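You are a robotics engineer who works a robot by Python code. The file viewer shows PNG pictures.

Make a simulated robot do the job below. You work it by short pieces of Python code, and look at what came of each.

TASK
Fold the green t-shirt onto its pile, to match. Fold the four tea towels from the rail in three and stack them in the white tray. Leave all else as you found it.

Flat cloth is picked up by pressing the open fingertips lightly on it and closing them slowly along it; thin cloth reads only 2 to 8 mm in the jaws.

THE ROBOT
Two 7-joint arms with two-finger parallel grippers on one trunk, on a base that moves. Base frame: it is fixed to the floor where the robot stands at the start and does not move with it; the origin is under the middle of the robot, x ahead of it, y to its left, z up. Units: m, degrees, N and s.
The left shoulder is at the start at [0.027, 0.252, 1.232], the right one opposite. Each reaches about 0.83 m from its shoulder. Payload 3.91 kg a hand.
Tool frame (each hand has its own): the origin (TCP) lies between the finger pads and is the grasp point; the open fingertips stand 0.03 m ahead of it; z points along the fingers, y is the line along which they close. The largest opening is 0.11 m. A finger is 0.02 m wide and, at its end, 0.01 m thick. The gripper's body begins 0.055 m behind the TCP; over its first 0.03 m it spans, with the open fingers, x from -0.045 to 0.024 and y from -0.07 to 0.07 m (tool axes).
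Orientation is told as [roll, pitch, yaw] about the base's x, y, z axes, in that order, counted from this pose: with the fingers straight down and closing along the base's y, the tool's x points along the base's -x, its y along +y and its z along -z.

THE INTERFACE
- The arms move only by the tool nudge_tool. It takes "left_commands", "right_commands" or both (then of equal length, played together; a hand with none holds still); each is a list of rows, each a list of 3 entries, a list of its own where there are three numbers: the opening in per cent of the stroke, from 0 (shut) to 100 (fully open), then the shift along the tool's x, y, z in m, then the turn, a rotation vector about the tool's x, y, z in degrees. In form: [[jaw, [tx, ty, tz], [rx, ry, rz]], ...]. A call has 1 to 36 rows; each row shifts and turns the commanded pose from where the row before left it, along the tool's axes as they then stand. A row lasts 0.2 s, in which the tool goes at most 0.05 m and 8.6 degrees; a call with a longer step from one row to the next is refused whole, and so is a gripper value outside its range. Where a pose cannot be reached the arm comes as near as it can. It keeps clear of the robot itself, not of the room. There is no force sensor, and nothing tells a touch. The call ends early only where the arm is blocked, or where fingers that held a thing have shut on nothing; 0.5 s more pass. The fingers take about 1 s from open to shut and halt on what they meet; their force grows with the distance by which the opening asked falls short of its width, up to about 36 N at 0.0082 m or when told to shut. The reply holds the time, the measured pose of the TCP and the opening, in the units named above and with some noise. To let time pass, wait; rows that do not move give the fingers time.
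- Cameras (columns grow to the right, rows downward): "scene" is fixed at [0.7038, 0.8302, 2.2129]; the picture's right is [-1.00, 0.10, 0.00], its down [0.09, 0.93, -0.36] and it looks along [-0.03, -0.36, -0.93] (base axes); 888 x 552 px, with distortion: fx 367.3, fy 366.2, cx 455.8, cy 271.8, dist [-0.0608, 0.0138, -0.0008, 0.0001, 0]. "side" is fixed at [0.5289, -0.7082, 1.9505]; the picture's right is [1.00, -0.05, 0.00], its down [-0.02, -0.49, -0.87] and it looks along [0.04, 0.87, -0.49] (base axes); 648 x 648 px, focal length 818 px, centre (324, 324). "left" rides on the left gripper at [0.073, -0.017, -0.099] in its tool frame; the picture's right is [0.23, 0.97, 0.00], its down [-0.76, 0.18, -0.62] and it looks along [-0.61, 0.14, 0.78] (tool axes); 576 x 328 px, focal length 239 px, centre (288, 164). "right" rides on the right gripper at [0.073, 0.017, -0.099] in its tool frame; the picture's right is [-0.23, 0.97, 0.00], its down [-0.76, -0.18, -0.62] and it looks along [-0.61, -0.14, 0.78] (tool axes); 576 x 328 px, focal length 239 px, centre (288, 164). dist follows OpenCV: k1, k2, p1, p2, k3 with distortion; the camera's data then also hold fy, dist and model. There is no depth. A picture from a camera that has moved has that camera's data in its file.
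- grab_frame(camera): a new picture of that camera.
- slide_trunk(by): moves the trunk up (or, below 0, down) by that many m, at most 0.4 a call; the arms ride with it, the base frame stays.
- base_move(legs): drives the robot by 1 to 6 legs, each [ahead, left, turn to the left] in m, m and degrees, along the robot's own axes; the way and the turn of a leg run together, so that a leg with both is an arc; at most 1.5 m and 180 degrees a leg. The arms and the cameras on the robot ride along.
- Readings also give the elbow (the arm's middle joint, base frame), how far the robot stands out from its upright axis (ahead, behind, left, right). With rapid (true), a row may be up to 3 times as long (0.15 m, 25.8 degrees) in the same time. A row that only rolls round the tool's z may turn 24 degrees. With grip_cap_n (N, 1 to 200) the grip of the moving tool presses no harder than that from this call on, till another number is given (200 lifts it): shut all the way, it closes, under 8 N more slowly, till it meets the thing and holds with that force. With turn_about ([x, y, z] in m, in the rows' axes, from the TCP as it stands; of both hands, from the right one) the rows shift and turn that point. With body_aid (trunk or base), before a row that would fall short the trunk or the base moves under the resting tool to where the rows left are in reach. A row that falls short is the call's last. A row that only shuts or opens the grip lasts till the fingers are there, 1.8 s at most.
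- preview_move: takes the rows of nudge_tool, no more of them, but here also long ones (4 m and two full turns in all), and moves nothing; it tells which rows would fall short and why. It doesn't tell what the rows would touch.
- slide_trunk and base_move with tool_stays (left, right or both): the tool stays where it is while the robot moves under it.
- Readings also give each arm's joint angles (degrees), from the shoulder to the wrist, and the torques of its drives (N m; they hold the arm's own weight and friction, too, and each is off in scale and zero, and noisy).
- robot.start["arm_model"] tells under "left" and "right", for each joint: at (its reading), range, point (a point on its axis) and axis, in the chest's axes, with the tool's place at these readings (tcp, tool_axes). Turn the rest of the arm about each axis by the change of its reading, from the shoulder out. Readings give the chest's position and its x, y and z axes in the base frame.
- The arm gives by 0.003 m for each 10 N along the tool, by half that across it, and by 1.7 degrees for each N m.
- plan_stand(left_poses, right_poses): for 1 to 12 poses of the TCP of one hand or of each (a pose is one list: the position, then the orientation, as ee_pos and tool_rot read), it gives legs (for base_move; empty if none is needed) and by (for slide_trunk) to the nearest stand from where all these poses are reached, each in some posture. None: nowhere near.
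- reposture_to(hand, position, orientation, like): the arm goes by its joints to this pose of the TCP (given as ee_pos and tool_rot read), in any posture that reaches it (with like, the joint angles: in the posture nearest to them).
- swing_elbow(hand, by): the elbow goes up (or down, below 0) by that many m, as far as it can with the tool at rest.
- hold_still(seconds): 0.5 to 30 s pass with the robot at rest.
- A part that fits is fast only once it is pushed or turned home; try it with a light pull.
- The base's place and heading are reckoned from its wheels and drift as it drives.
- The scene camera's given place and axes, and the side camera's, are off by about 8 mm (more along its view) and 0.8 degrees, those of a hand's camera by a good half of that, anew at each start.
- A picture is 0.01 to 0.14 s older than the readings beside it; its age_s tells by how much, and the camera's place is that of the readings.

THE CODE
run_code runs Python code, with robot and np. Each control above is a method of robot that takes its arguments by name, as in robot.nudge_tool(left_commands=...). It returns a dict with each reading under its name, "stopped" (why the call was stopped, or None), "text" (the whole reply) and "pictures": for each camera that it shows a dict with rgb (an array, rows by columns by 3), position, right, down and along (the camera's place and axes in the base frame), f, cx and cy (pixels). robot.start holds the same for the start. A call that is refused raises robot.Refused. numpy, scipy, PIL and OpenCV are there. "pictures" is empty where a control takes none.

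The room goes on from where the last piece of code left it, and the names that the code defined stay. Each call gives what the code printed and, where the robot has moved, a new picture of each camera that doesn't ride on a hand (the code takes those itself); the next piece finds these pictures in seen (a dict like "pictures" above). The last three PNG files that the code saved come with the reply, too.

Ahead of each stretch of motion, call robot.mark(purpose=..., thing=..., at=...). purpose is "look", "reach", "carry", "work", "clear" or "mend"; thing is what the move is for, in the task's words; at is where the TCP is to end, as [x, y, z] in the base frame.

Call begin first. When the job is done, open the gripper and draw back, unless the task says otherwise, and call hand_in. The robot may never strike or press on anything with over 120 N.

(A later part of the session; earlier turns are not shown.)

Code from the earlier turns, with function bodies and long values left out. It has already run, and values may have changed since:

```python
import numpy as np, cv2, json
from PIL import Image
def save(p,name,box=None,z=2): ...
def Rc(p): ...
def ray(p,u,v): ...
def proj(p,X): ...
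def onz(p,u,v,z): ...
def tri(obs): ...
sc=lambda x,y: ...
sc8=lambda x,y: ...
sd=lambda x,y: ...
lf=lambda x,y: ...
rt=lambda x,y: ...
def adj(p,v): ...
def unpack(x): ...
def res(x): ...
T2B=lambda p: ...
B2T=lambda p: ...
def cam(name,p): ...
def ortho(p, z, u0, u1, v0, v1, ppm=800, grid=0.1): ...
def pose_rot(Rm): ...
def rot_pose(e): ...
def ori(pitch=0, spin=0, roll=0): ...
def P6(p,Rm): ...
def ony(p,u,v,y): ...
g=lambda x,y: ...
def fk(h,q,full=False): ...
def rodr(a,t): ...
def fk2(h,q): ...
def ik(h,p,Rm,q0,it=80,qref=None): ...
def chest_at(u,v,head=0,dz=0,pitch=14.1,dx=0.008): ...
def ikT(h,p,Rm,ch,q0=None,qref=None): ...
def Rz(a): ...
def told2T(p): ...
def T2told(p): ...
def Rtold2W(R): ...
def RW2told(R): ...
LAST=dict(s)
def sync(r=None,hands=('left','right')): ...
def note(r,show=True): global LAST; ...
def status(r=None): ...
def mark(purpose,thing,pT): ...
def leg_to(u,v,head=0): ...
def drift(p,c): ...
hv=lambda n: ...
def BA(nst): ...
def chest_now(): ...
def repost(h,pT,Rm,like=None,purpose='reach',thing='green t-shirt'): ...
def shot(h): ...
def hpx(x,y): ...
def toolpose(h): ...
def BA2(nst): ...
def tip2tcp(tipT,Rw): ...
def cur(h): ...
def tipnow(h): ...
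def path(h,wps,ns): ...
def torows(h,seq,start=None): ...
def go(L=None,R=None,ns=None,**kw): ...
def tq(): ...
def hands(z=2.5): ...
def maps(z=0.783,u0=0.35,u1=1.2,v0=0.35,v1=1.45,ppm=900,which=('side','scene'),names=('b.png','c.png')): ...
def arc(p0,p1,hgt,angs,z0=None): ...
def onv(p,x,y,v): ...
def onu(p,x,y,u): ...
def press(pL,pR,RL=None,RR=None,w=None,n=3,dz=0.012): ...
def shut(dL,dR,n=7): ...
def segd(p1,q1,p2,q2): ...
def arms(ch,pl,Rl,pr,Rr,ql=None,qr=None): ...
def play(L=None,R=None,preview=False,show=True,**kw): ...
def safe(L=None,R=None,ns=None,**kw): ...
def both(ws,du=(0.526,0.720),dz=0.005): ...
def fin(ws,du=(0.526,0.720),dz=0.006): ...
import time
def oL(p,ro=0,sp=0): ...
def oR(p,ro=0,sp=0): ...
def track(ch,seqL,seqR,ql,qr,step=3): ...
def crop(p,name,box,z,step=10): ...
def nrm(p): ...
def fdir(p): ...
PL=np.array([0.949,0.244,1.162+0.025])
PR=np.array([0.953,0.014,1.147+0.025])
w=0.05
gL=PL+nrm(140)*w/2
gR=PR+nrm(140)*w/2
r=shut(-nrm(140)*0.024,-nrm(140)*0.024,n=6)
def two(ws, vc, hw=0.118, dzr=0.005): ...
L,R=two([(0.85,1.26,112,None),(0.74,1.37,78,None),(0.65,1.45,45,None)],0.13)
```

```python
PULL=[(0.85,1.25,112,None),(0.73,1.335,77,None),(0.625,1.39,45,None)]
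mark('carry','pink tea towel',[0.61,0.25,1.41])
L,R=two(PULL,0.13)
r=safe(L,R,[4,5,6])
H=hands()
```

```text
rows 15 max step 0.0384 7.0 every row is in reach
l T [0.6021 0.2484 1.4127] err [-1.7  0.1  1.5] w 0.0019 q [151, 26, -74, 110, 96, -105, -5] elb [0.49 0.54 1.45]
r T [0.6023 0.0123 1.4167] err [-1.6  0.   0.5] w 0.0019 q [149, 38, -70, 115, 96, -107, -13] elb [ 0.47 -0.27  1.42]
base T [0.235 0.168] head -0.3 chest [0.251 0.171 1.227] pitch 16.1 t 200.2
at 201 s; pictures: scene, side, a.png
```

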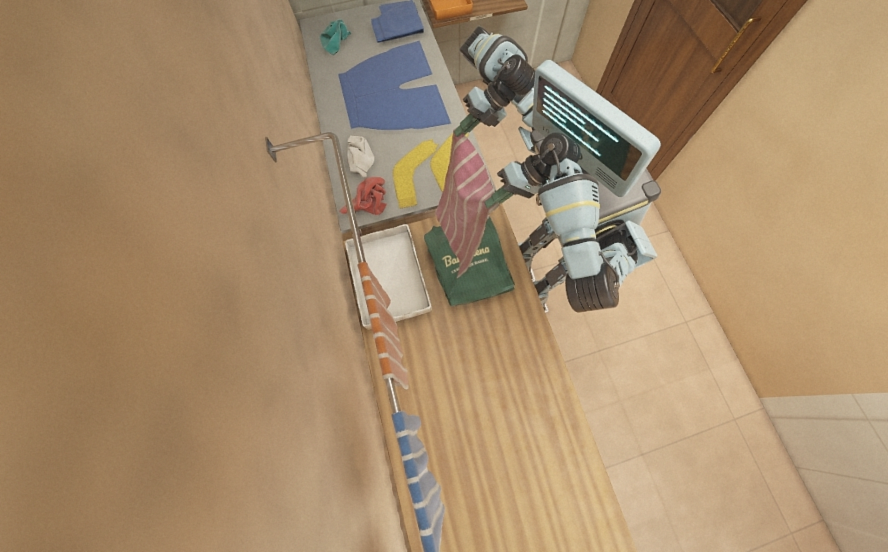

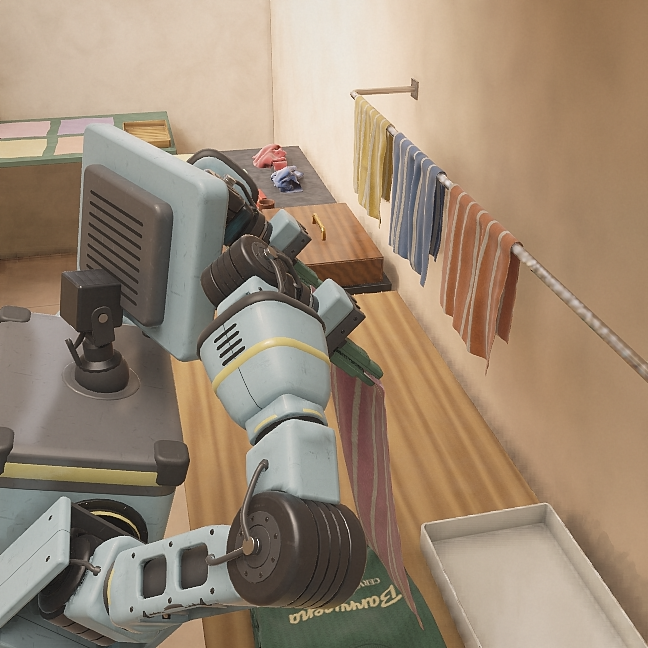

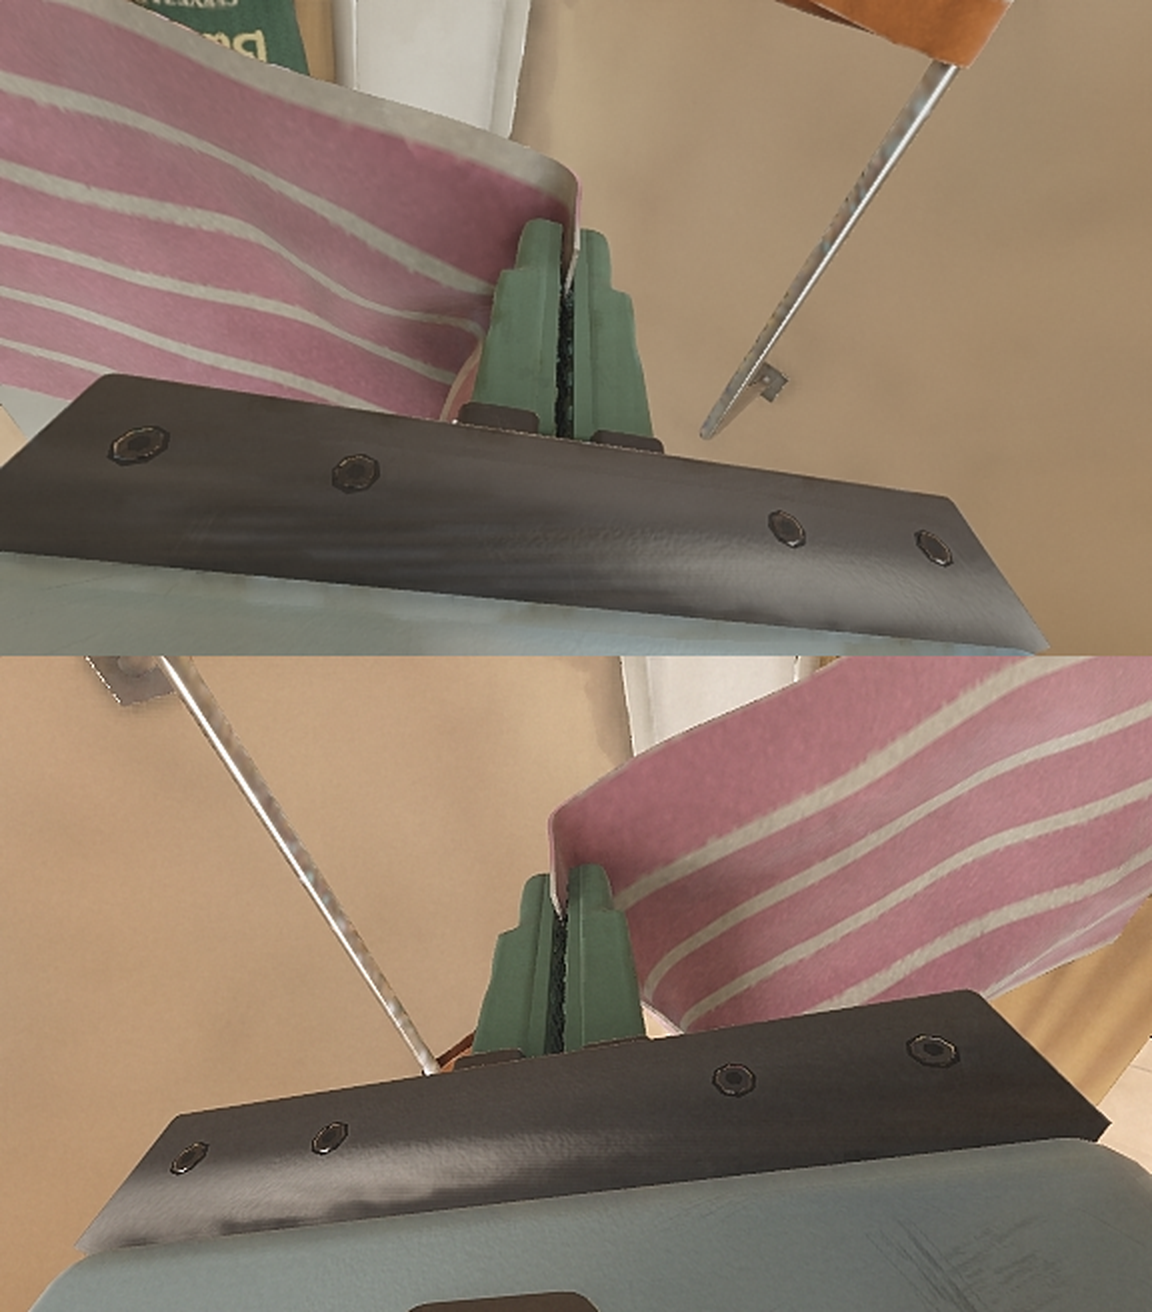

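```python
time.sleep(2)
S={c:shot(c) for c in('left','right','side','scene')}
crop(S['scene'],'a.png',(410,110,550,300),5)
crop(S['side'],'b.png',(280,300,480,648),3)
save(np.vstack([S['left']['rgb'],S['right']['rgb']]),'c.png',None,2)
```

```text
at 205 s; pictures: a.png, b.png, c.png
```

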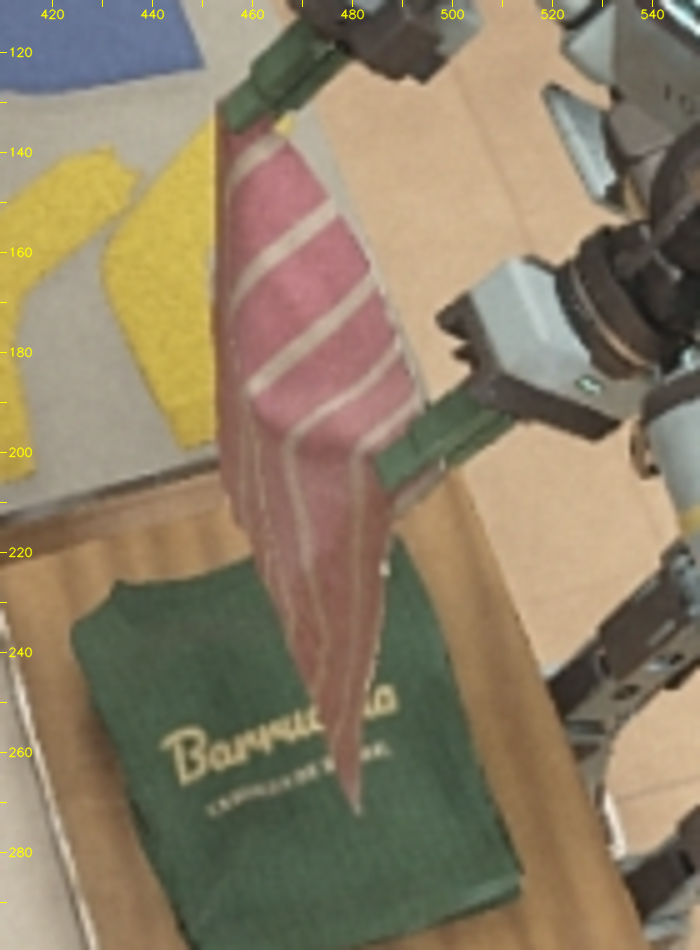

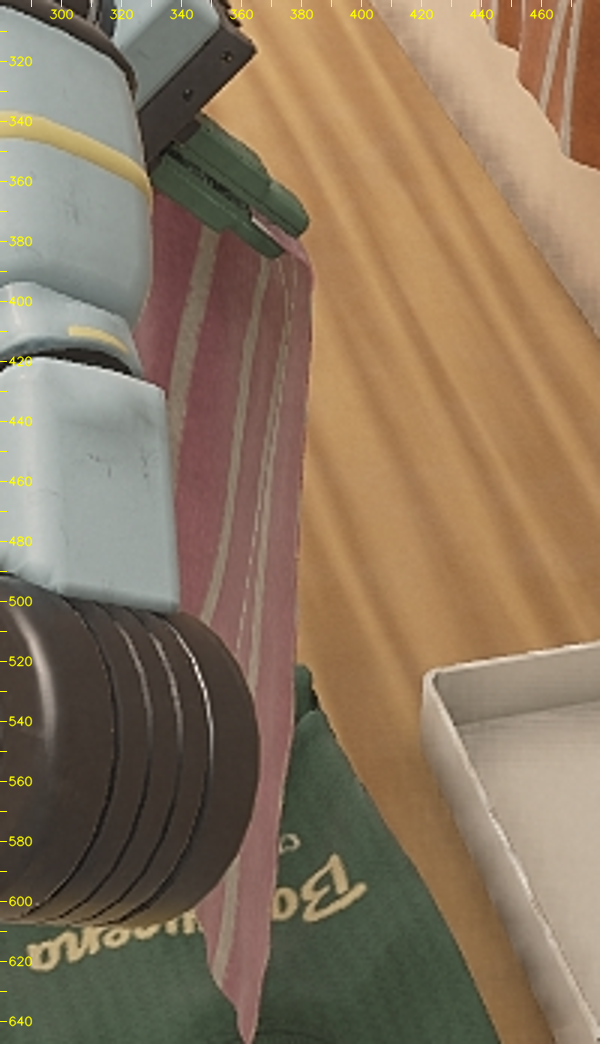

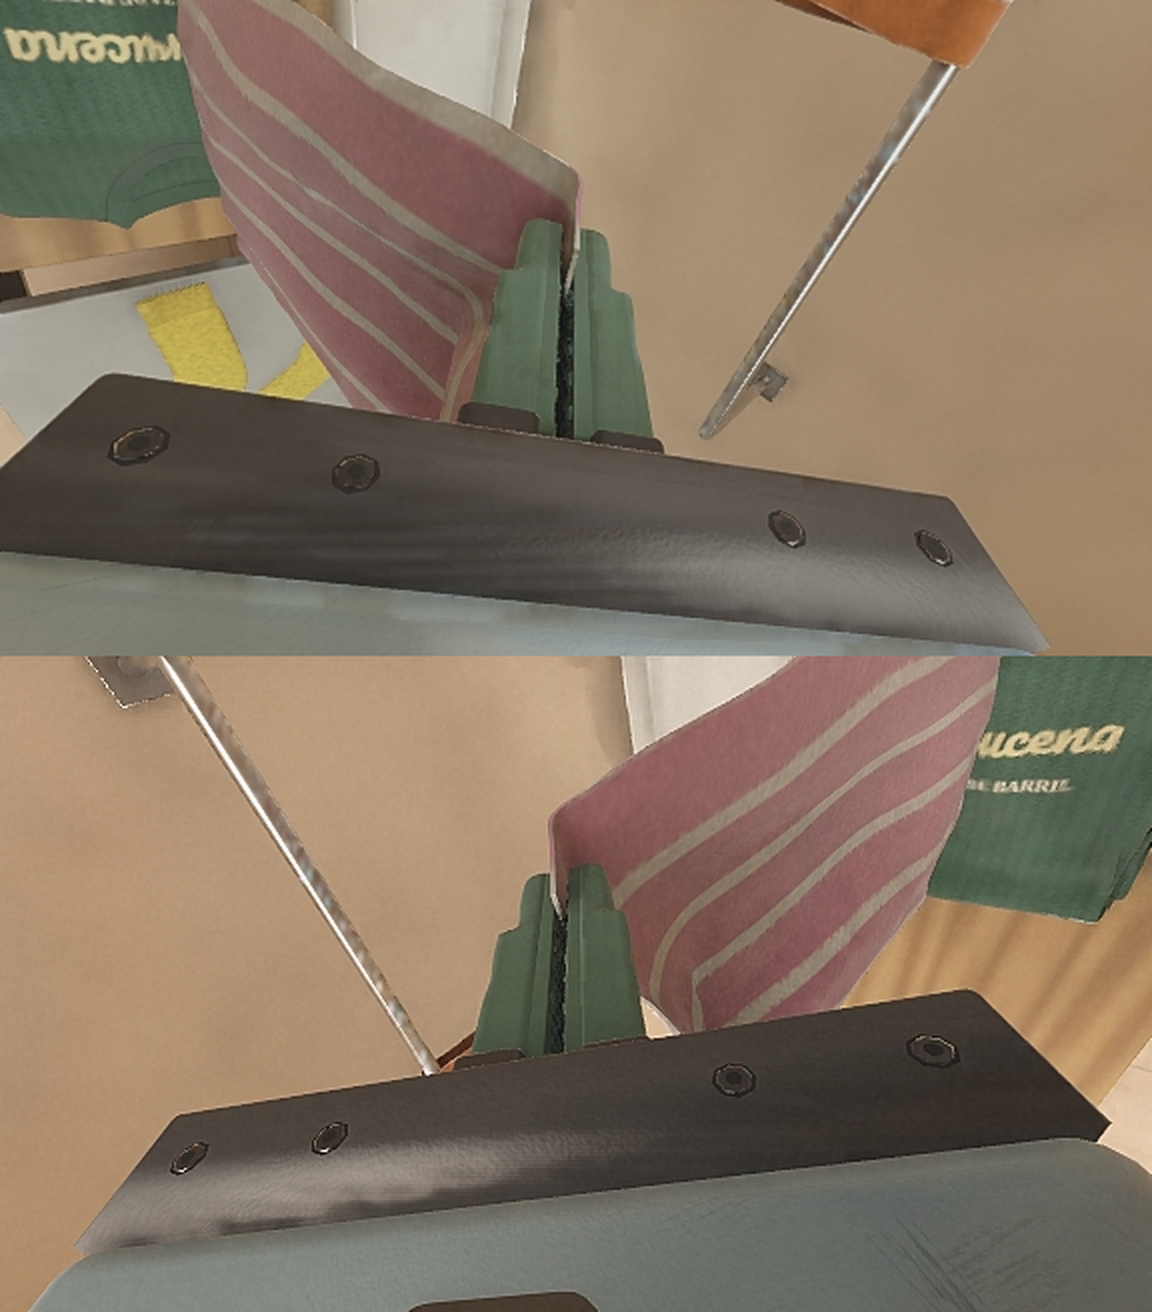

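```python
for v in (0.255,0.265,0.275): print(np.round(onv(S['scene'],481,273,v),3))
for v in (-0.01,0.0,0.01): print(np.round(onv(S['side'],362,648,v),3))
X,e=tri([(S['left'],238/2,248/2),(S['side'],362,648)]); print(np.round(B2T(X),3),e)
X,e=tri([(S['right'],926/2,(905-656)/2),(S['scene'],481,273)]); print(np.round(B2T(X),3),e)
print(tipnow('left'),tipnow('right'))
print('corner in jaw',np.round(onv(S['side'],364,372,-0.006),4))
LAY=[(0.76,1.29,45,None),(0.77,1.20,35,None),(0.62,1.04,15,None),(0.47,0.94,0,None)]
L,R=two(LAY,0.168,0.1245)
go(L,R,[5,3,6,5],preview=True)
track(chest_now(),path('left',L,[5,3,6,5]),path('right',R,[5,3,6,5]),LAST['left_joint angles'],LAST['right_joint angles'])
```

```text
[0.616 0.255 0.895]
[0.621 0.265 0.925]
[0.626 0.275 0.955]
[ 0.626 -0.01   0.935]
[0.629 0.    0.922]
[0.632 0.01  0.909]
[ 0.635 -0.015  0.943] [array([-5.6,  0.4]), array([ 6.4, -2.2])]
[0.621 0.27  0.939] [array([-0.9, -0.5]), array([0.5, 0. ])]
[0.62338054 0.24827393 1.39152398] [0.62351021 0.01233823 1.39552398]
corner in jaw [ 0.6191 -0.006   1.4174]
rows 19 max step 0.0449 3.3 left hand would fall short: row 19 (row 19: joint 4 at its end (1 is at the shoulder); short by 0.03 m and 2.0 degrees; no clear posture reaches the last pose from here; it does with the base 0.0 m ahead and 0.1 to the left; it does with the tool turned by [-3.0, 15.0, 0.0] degrees about the base axes; with body_aid the robot looks for a place from which the rows are in reach)
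right hand would fall short: row 19 (row 19: joint 4 at its end (1 is at the shoulder); short by 0.033 m and 3.0 degrees; the last pose is in reach with the trunk moved by -0.4 m; with body_aid the robot looks for a place from which the rows are in reach)
2 [0.73 0.28 1.34] [140, 31, -81, 107, 82, -96, -15] e0.000 el[0.52 0.57 1.39] [138, 33, -78, 107, 81, -97, -18] e0.000 el[ 0.51 -0.24  1.38]
5 [0.77 0.29 1.26] [133, 33, -85, 108, 77, -90, -15] e0.000 el[0.53 0.58 1.36] [131, 33, -82, 107, 76, -92, -17] e0.000 el[ 0.53 -0.24  1.35]
8 [0.76 0.29 1.17] [125, 33, -89, 109, 78, -87, -14] e0.000 el[0.55 0.58 1.32] [123, 33, -86, 108, 77, -89, -15] e0.000 el[ 0.55 -0.24  1.31]
11 [0.68 0.29 1.09] [119, 36, -91, 122, 81, -88, -3] e0.000 el[0.55 0.6  1.29] [117, 37, -88, 121, 80, -90, -5] e0.000 el[ 0.55 -0.26  1.28]
14 [0.59 0.29 1.02] [113, 37, -94, 134, 81, -87, 7] e0.000 el[0.55 0.6  1.25] [111, 38, -92, 134, 82, -89, 6] e0.000 el[ 0.55 -0.26  1.25]
17 [0.5  0.29 0.96] [105, 34, -100, 142, 79, -85, 18] e0.004 el[0.56 0.59 1.21] [103, 35, -97, 142, 80, -87, 16] e0.005 el[ 0.56 -0.25  1.21]
18 [0.47 0.29 0.94] [102, 32, -102, 142, 80, -84, 20] e0.011 el[0.57 0.58 1.2 ] [100, 33, -99, 142, 80, -86, 18] e0.012 el[ 0.56 -0.24  1.19]
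at 207 s; pictures: scene, side
```

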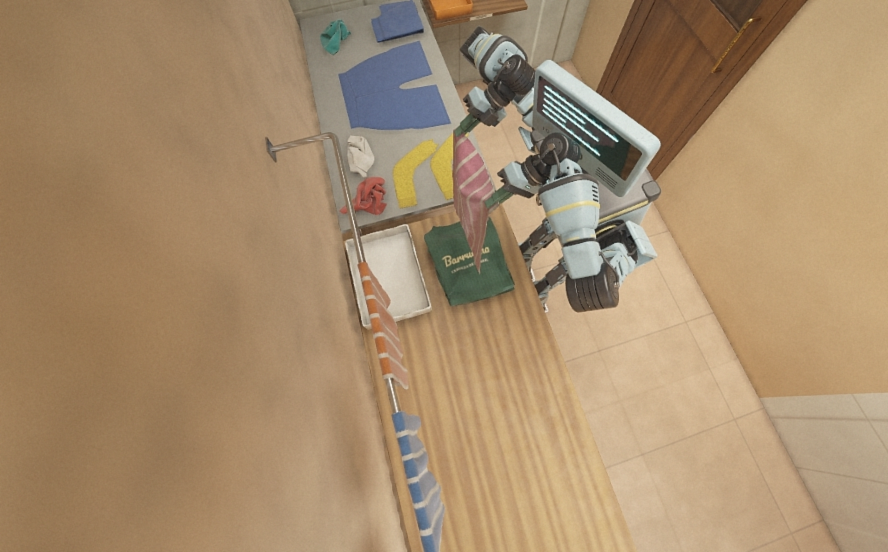

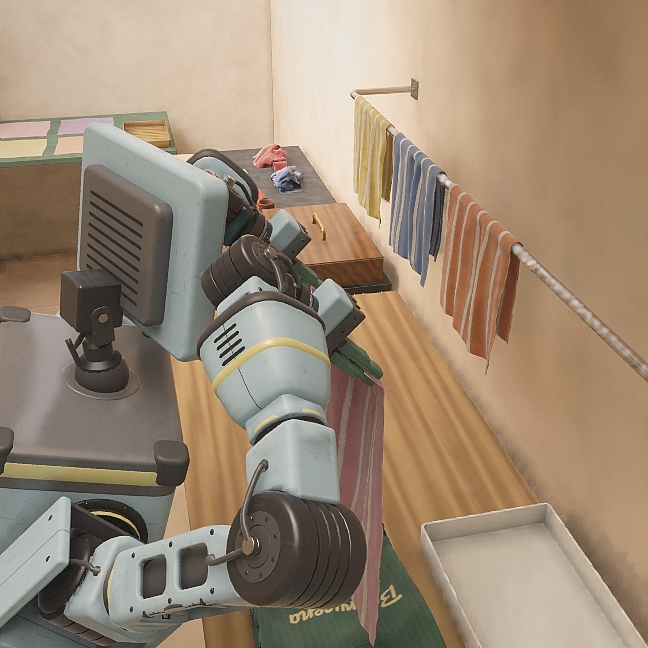

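```python
VC=0.525; HW=0.1245
mark('carry','pink tea towel',[0.50,VC+HW,0.955])
r=robot.base_move(legs=[leg_to(0.235,VC,0)]); note(r,False); sync(r); status(r)
LAY=[(0.80,1.31,45,None),(0.825,1.24,42,None),(0.66,1.07,16,None),(0.495,0.925,-10,None)]
L,R=two(LAY,VC,HW)
r=safe(L,R,[6,4,8,8])
H=hands()
S=maps(0.78,0.35,1.0,0.25,0.85,1300)
```

```text
l T [0.6059 0.598  1.4121] err [0. 0. 0.] w 0.0019 q [151, 26, -74, 110, 95, -105, -5] elb [0.49 0.89 1.45]
r T [0.6053 0.3625 1.4168] err [0. 0. 0.] w 0.0019 q [149, 38, -70, 115, 96, -107, -13] elb [0.47 0.09 1.42]
base T [0.242 0.523] head -0.4 chest [0.254 0.522 1.227] pitch 16.1 t 210.5
rows 26 max step 0.0445 3.3 every row is in reach
l T [0.5003 0.6499 0.9542] err [ 0.   0.4 -0.3] w 0.0019 q [100, 38, -101, 136, 86, -82, 8] elb [0.55 0.96 1.19]
r T [0.4997 0.4009 0.9592] err [-0.6  0.3 -0.3] w 0.0019 q [98, 36, -98, 135, 86, -84, 8] elb [0.55 0.09 1.18]
base T [0.242 0.523] head -0.4 chest [0.255 0.523 1.226] pitch 16.2 t 216.6
at 217 s; pictures: scene, side, a.png, b.png, c.png
```

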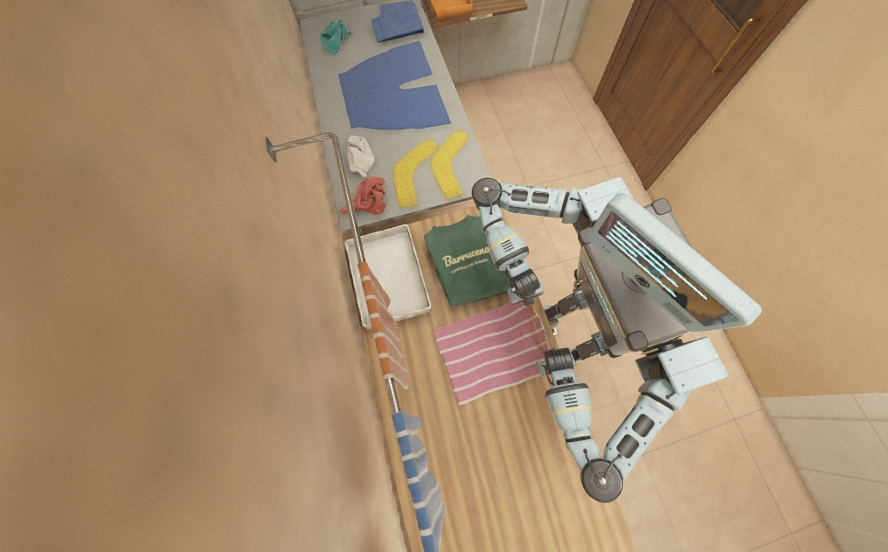

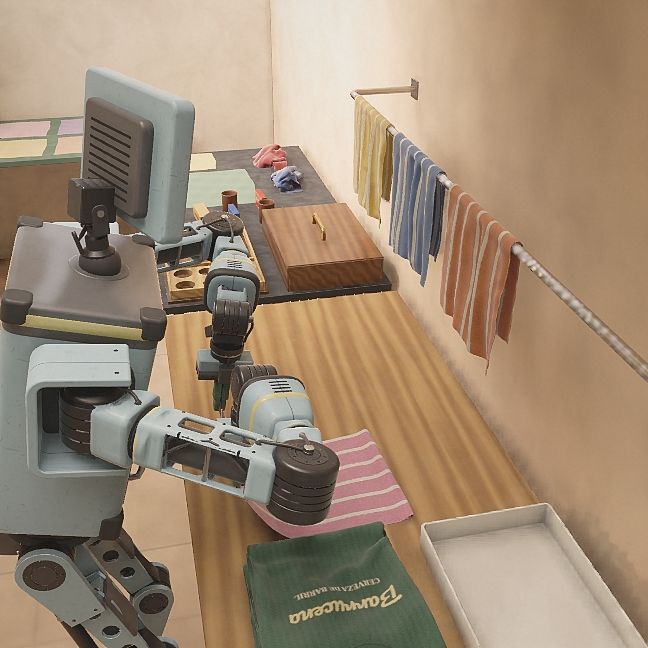

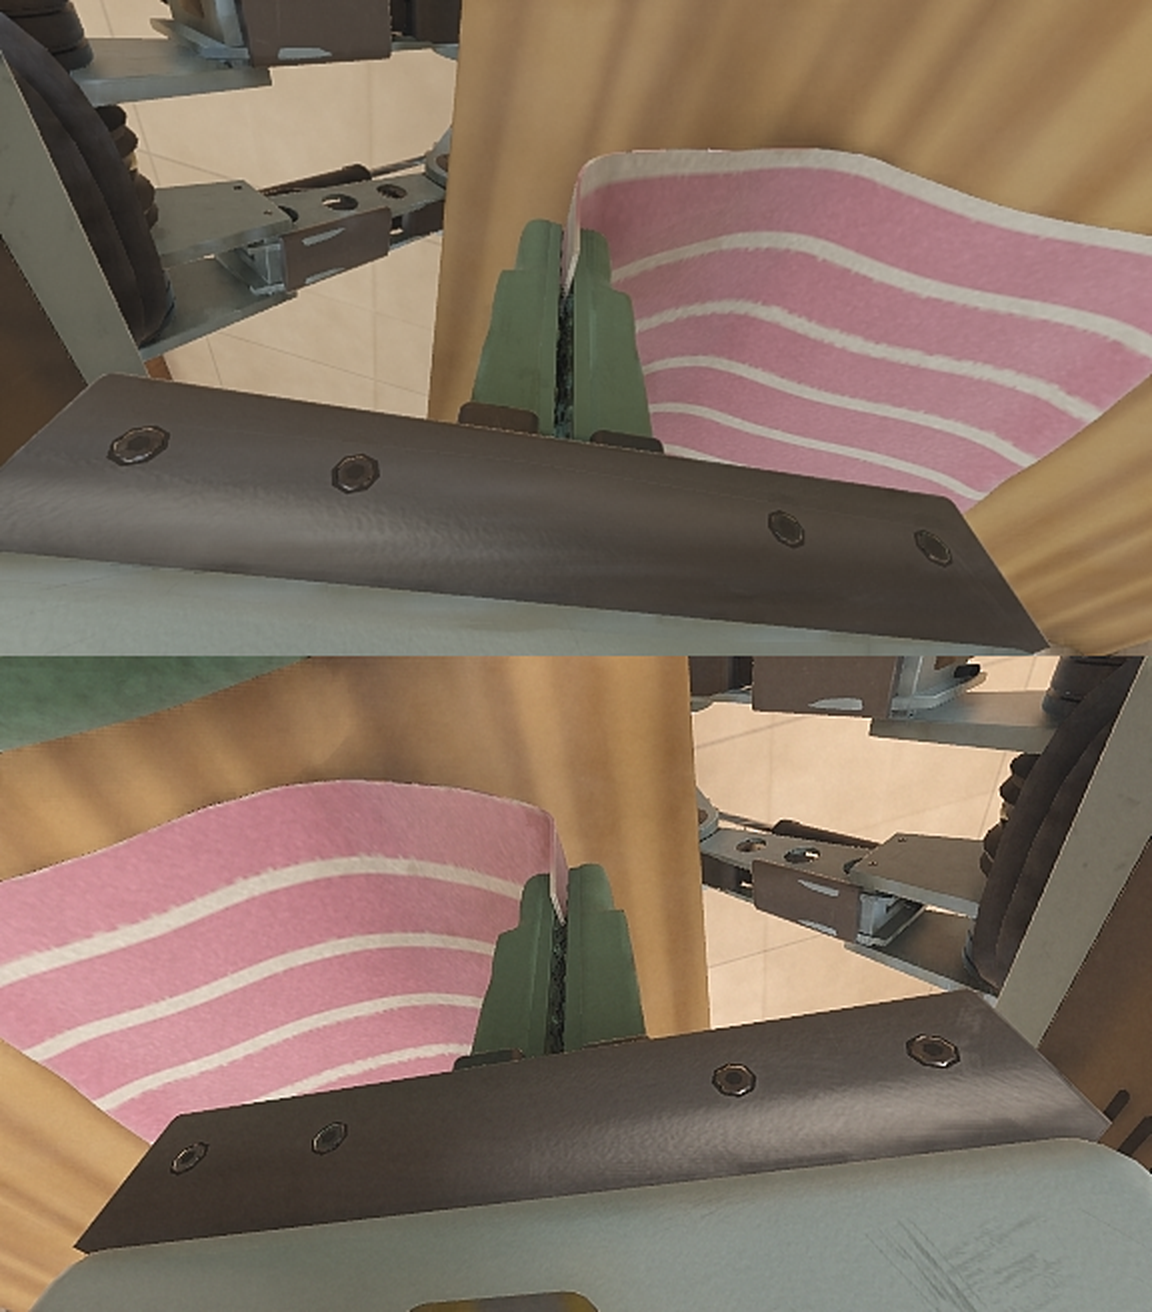

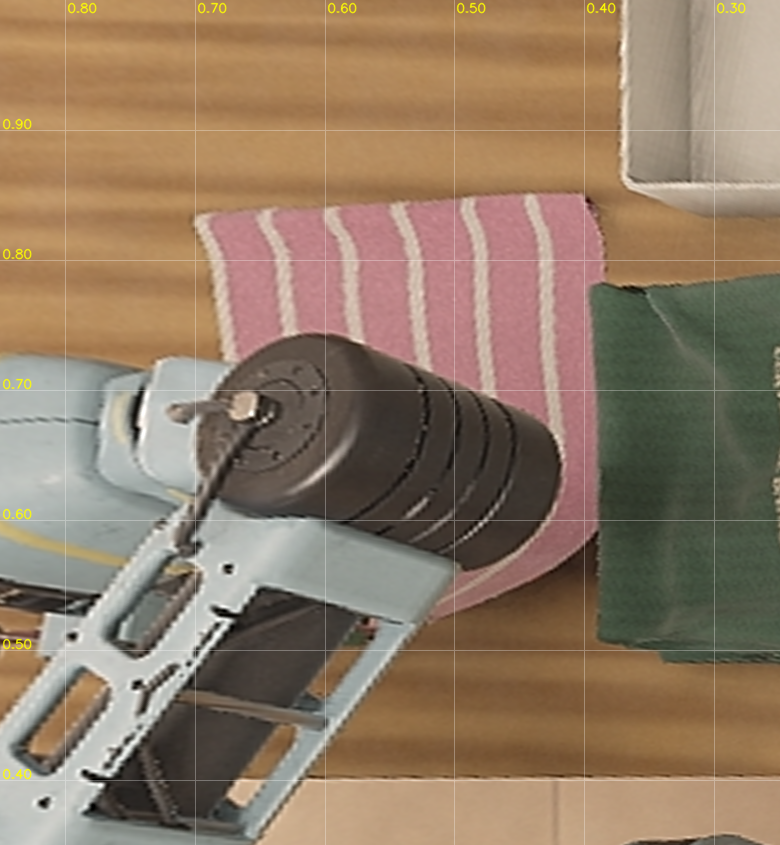

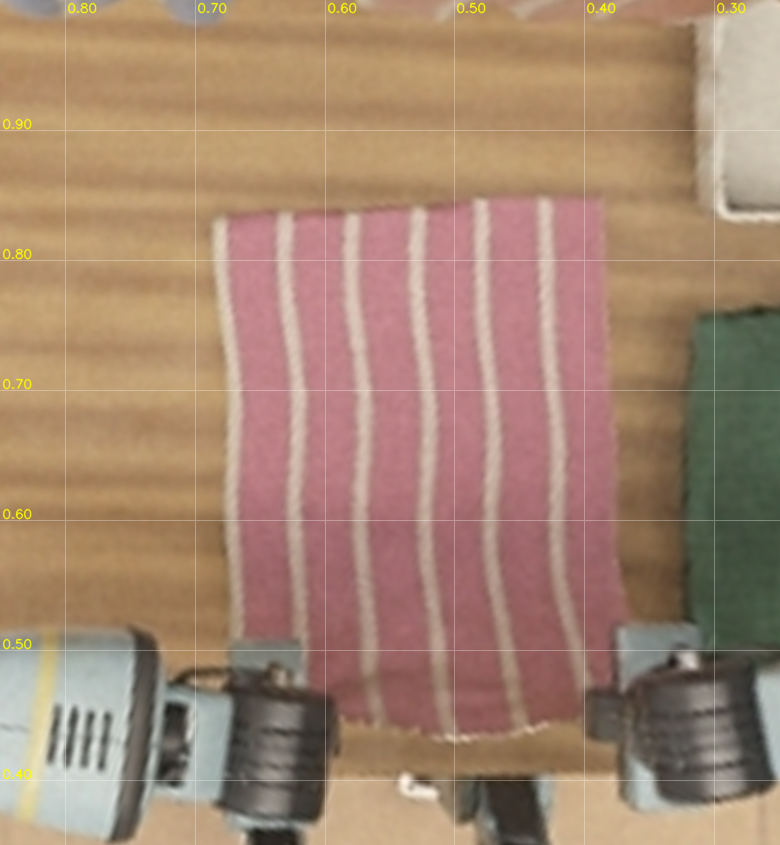

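```python
crop(S['side'],'a.png',(220,400,430,560),6)
crop(S['scene'],'b.png',(420,290,570,420),8)
Image.fromarray(np.hstack([ortho(H['left'],0.78,0.4,0.95,0.33,0.73,1400),ortho(H['right'],0.78,0.4,0.95,0.33,0.73,1400)])).save('c.png')
```

```text
at 217 s; pictures: a.png, b.png, c.png
```

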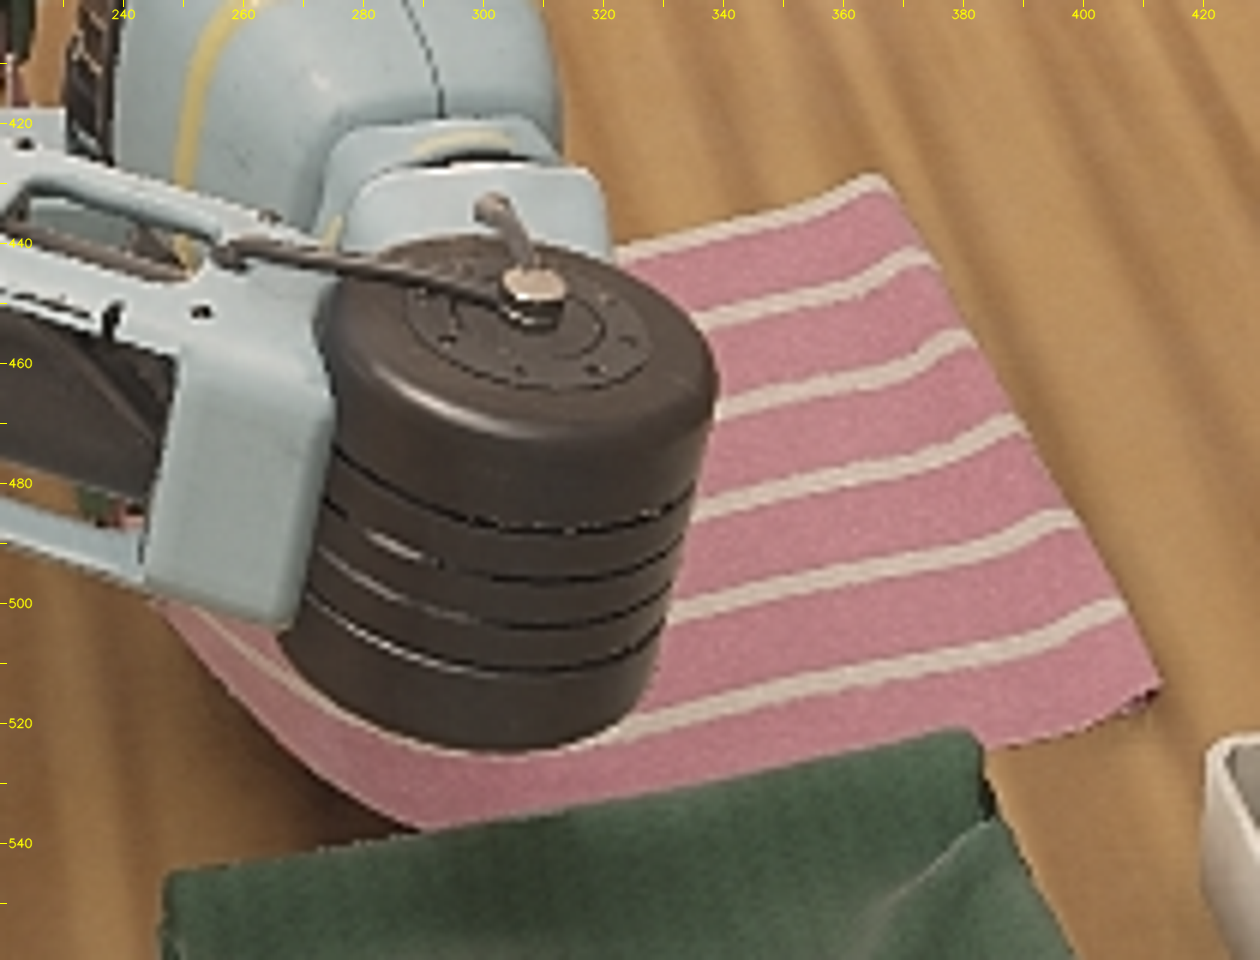

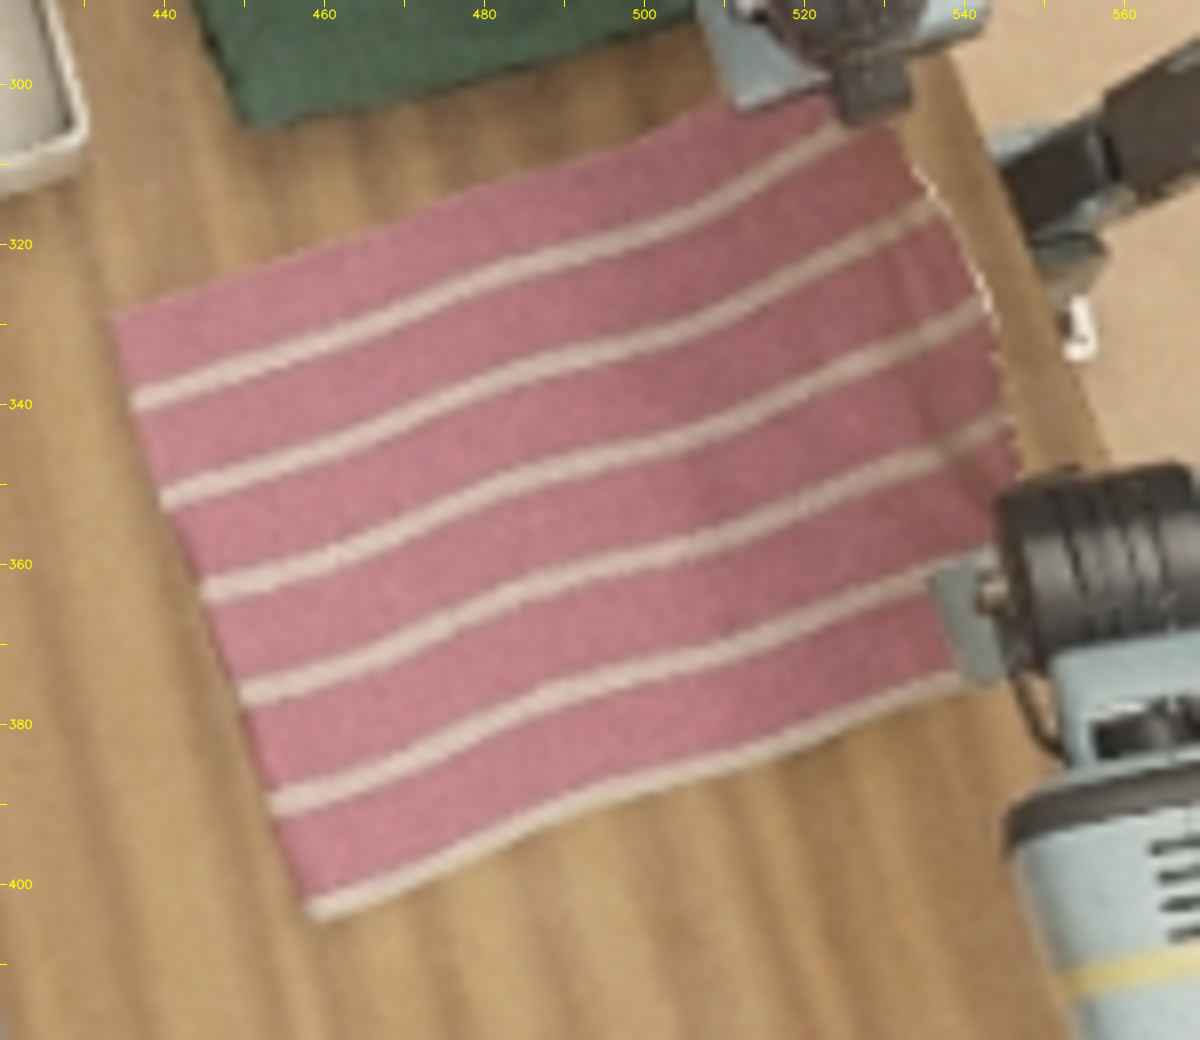

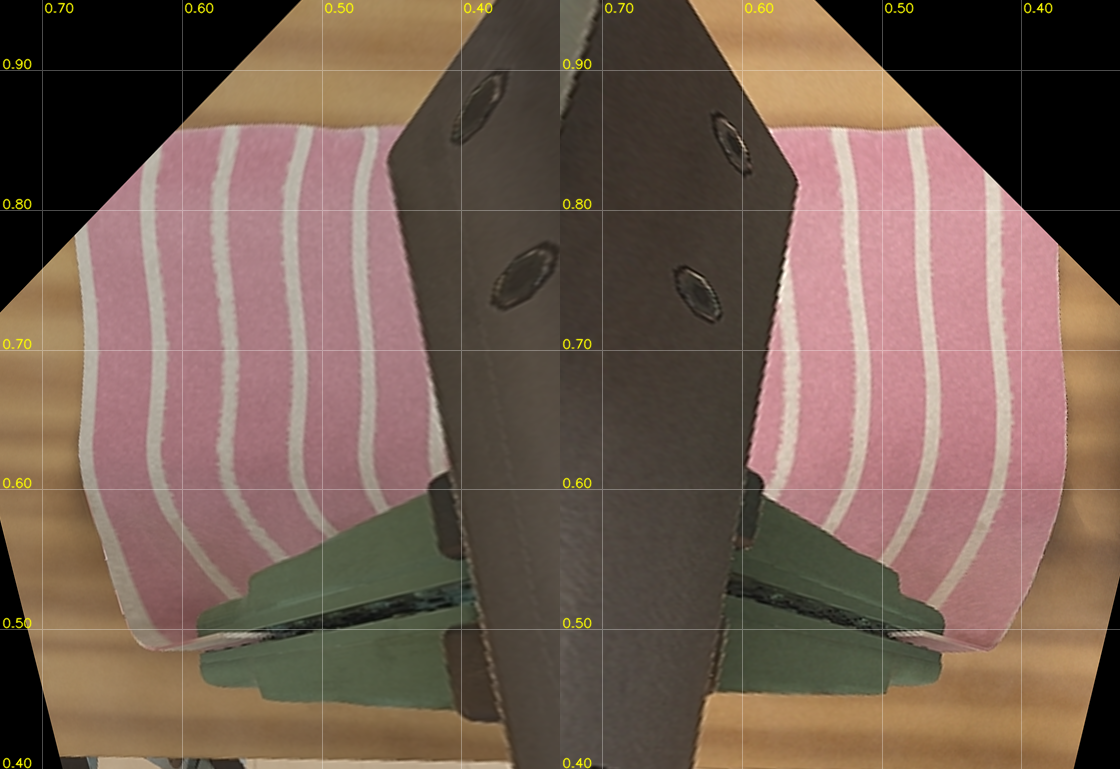

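```python
for k,a,b in [('L',(365.5,428.5),(458.3,404.5)),('s1',(374,442),(453.3,390)),('s3',(390,470),(444.7,363.3)),('s5',(407,500.5),(436,339.8)),('R',(412.7,513.5),(433.3,328.8))]:
    X,e=tri([(S['side'],*a),(S['scene'],*b)]); print(k,np.round(B2T(X),4),e)
# stripe 5 profile
P=[(407,500.5),(400,502),(390,506.5),(370,510),(350,514.5),(325,521),(303,525.5),(290,524.5),(280,520.5),(270,514.5),(260,507),(253,502)]
vs=[0.430,0.430,0.430,0.428,0.425,0.422,0.425,0.425,0.425,0.425,0.425,0.425]
Q=np.array([onv(S['side'],x,y,v) for (x,y),v in zip(P,vs)]); print(np.round(Q,3))
Q=np.vstack([Q,[0.495,0.425,0.927]]); print(np.linalg.norm(np.diff(Q,axis=0),axis=1).sum())
crop(S['side'],'a.png',(380,490,425,530),20,5)
```

```text
L [0.8304 0.6848 0.7913] [array([1., 0.]), array([0.6, 0. ])]
s1 [0.8344 0.6304 0.7925] [array([0.6, 0. ]), array([0.4, 0. ])]
s3 [0.8395 0.5279 0.7935] [array([0., 0.]), array([0., 0.])]
s5 [0.8472 0.4322 0.7889] [array([0., 0.]), array([0., 0.])]
R [0.8454 0.3888 0.7927] [array([0.3, 0. ]), array([0.1, 0. ])]
[[0.846 0.43  0.791]
 [0.831 0.43  0.79 ]
 [0.81  0.43  0.782]
 [0.767 0.428 0.783]
 [0.723 0.425 0.783]
 [0.67  0.422 0.779]
 [0.626 0.425 0.774]
 [0.599 0.425 0.782]
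 [0.579 0.425 0.797]
 [0.56  0.425 0.817]
 [0.541 0.425 0.841]
 [0.527 0.425 0.856]]
0.4320917497347312
at 217 s; pictures: a.png
```

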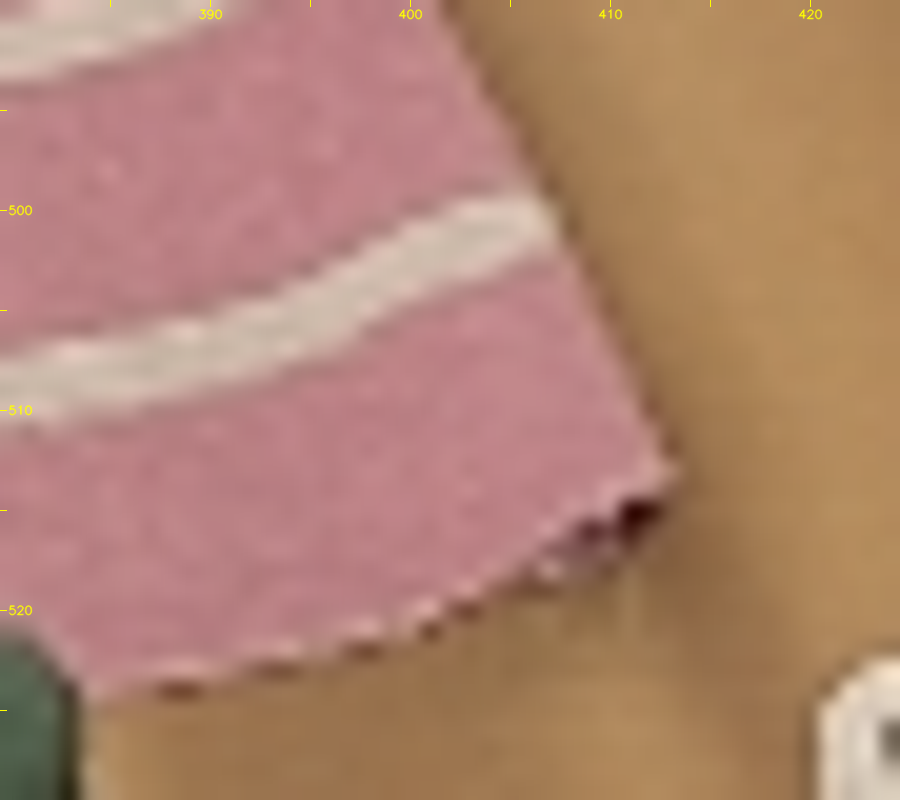

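```python
mark('mend','pink tea towel',[0.81,VC+HW,1.275])
L,R=two([(0.66,1.09,16,None),(0.815,1.235,38,None),(0.83,1.256,40,None)],VC,HW)
r=safe(L,R,[6,6,2])
time.sleep(1.0)
S={c:shot(c) for c in('side','scene')}
crop(S['side'],'a.png',(280,330,480,560),5)
crop(S['scene'],'b.png',(380,260,530,420),6)
```

```text
rows 14 max step 0.0395 4.3 every row is in reach
l T [0.8104 0.6508 1.2788] err [-0.6  1.2 -0.2] w 0.0019 q [129, 31, -86, 95, 75, -87, -25] elb [0.55 0.92 1.34]
r T [0.8107 0.4009 1.2842] err [-0.1  0.3  0.2] w 0.0019 q [128, 28, -84, 93, 74, -88, -26] elb [0.55 0.14 1.34]
base T [0.242 0.523] head -0.4 chest [0.254 0.523 1.227] pitch 16.0 t 220.0
at 222 s; pictures: scene, side, a.png, b.png
```

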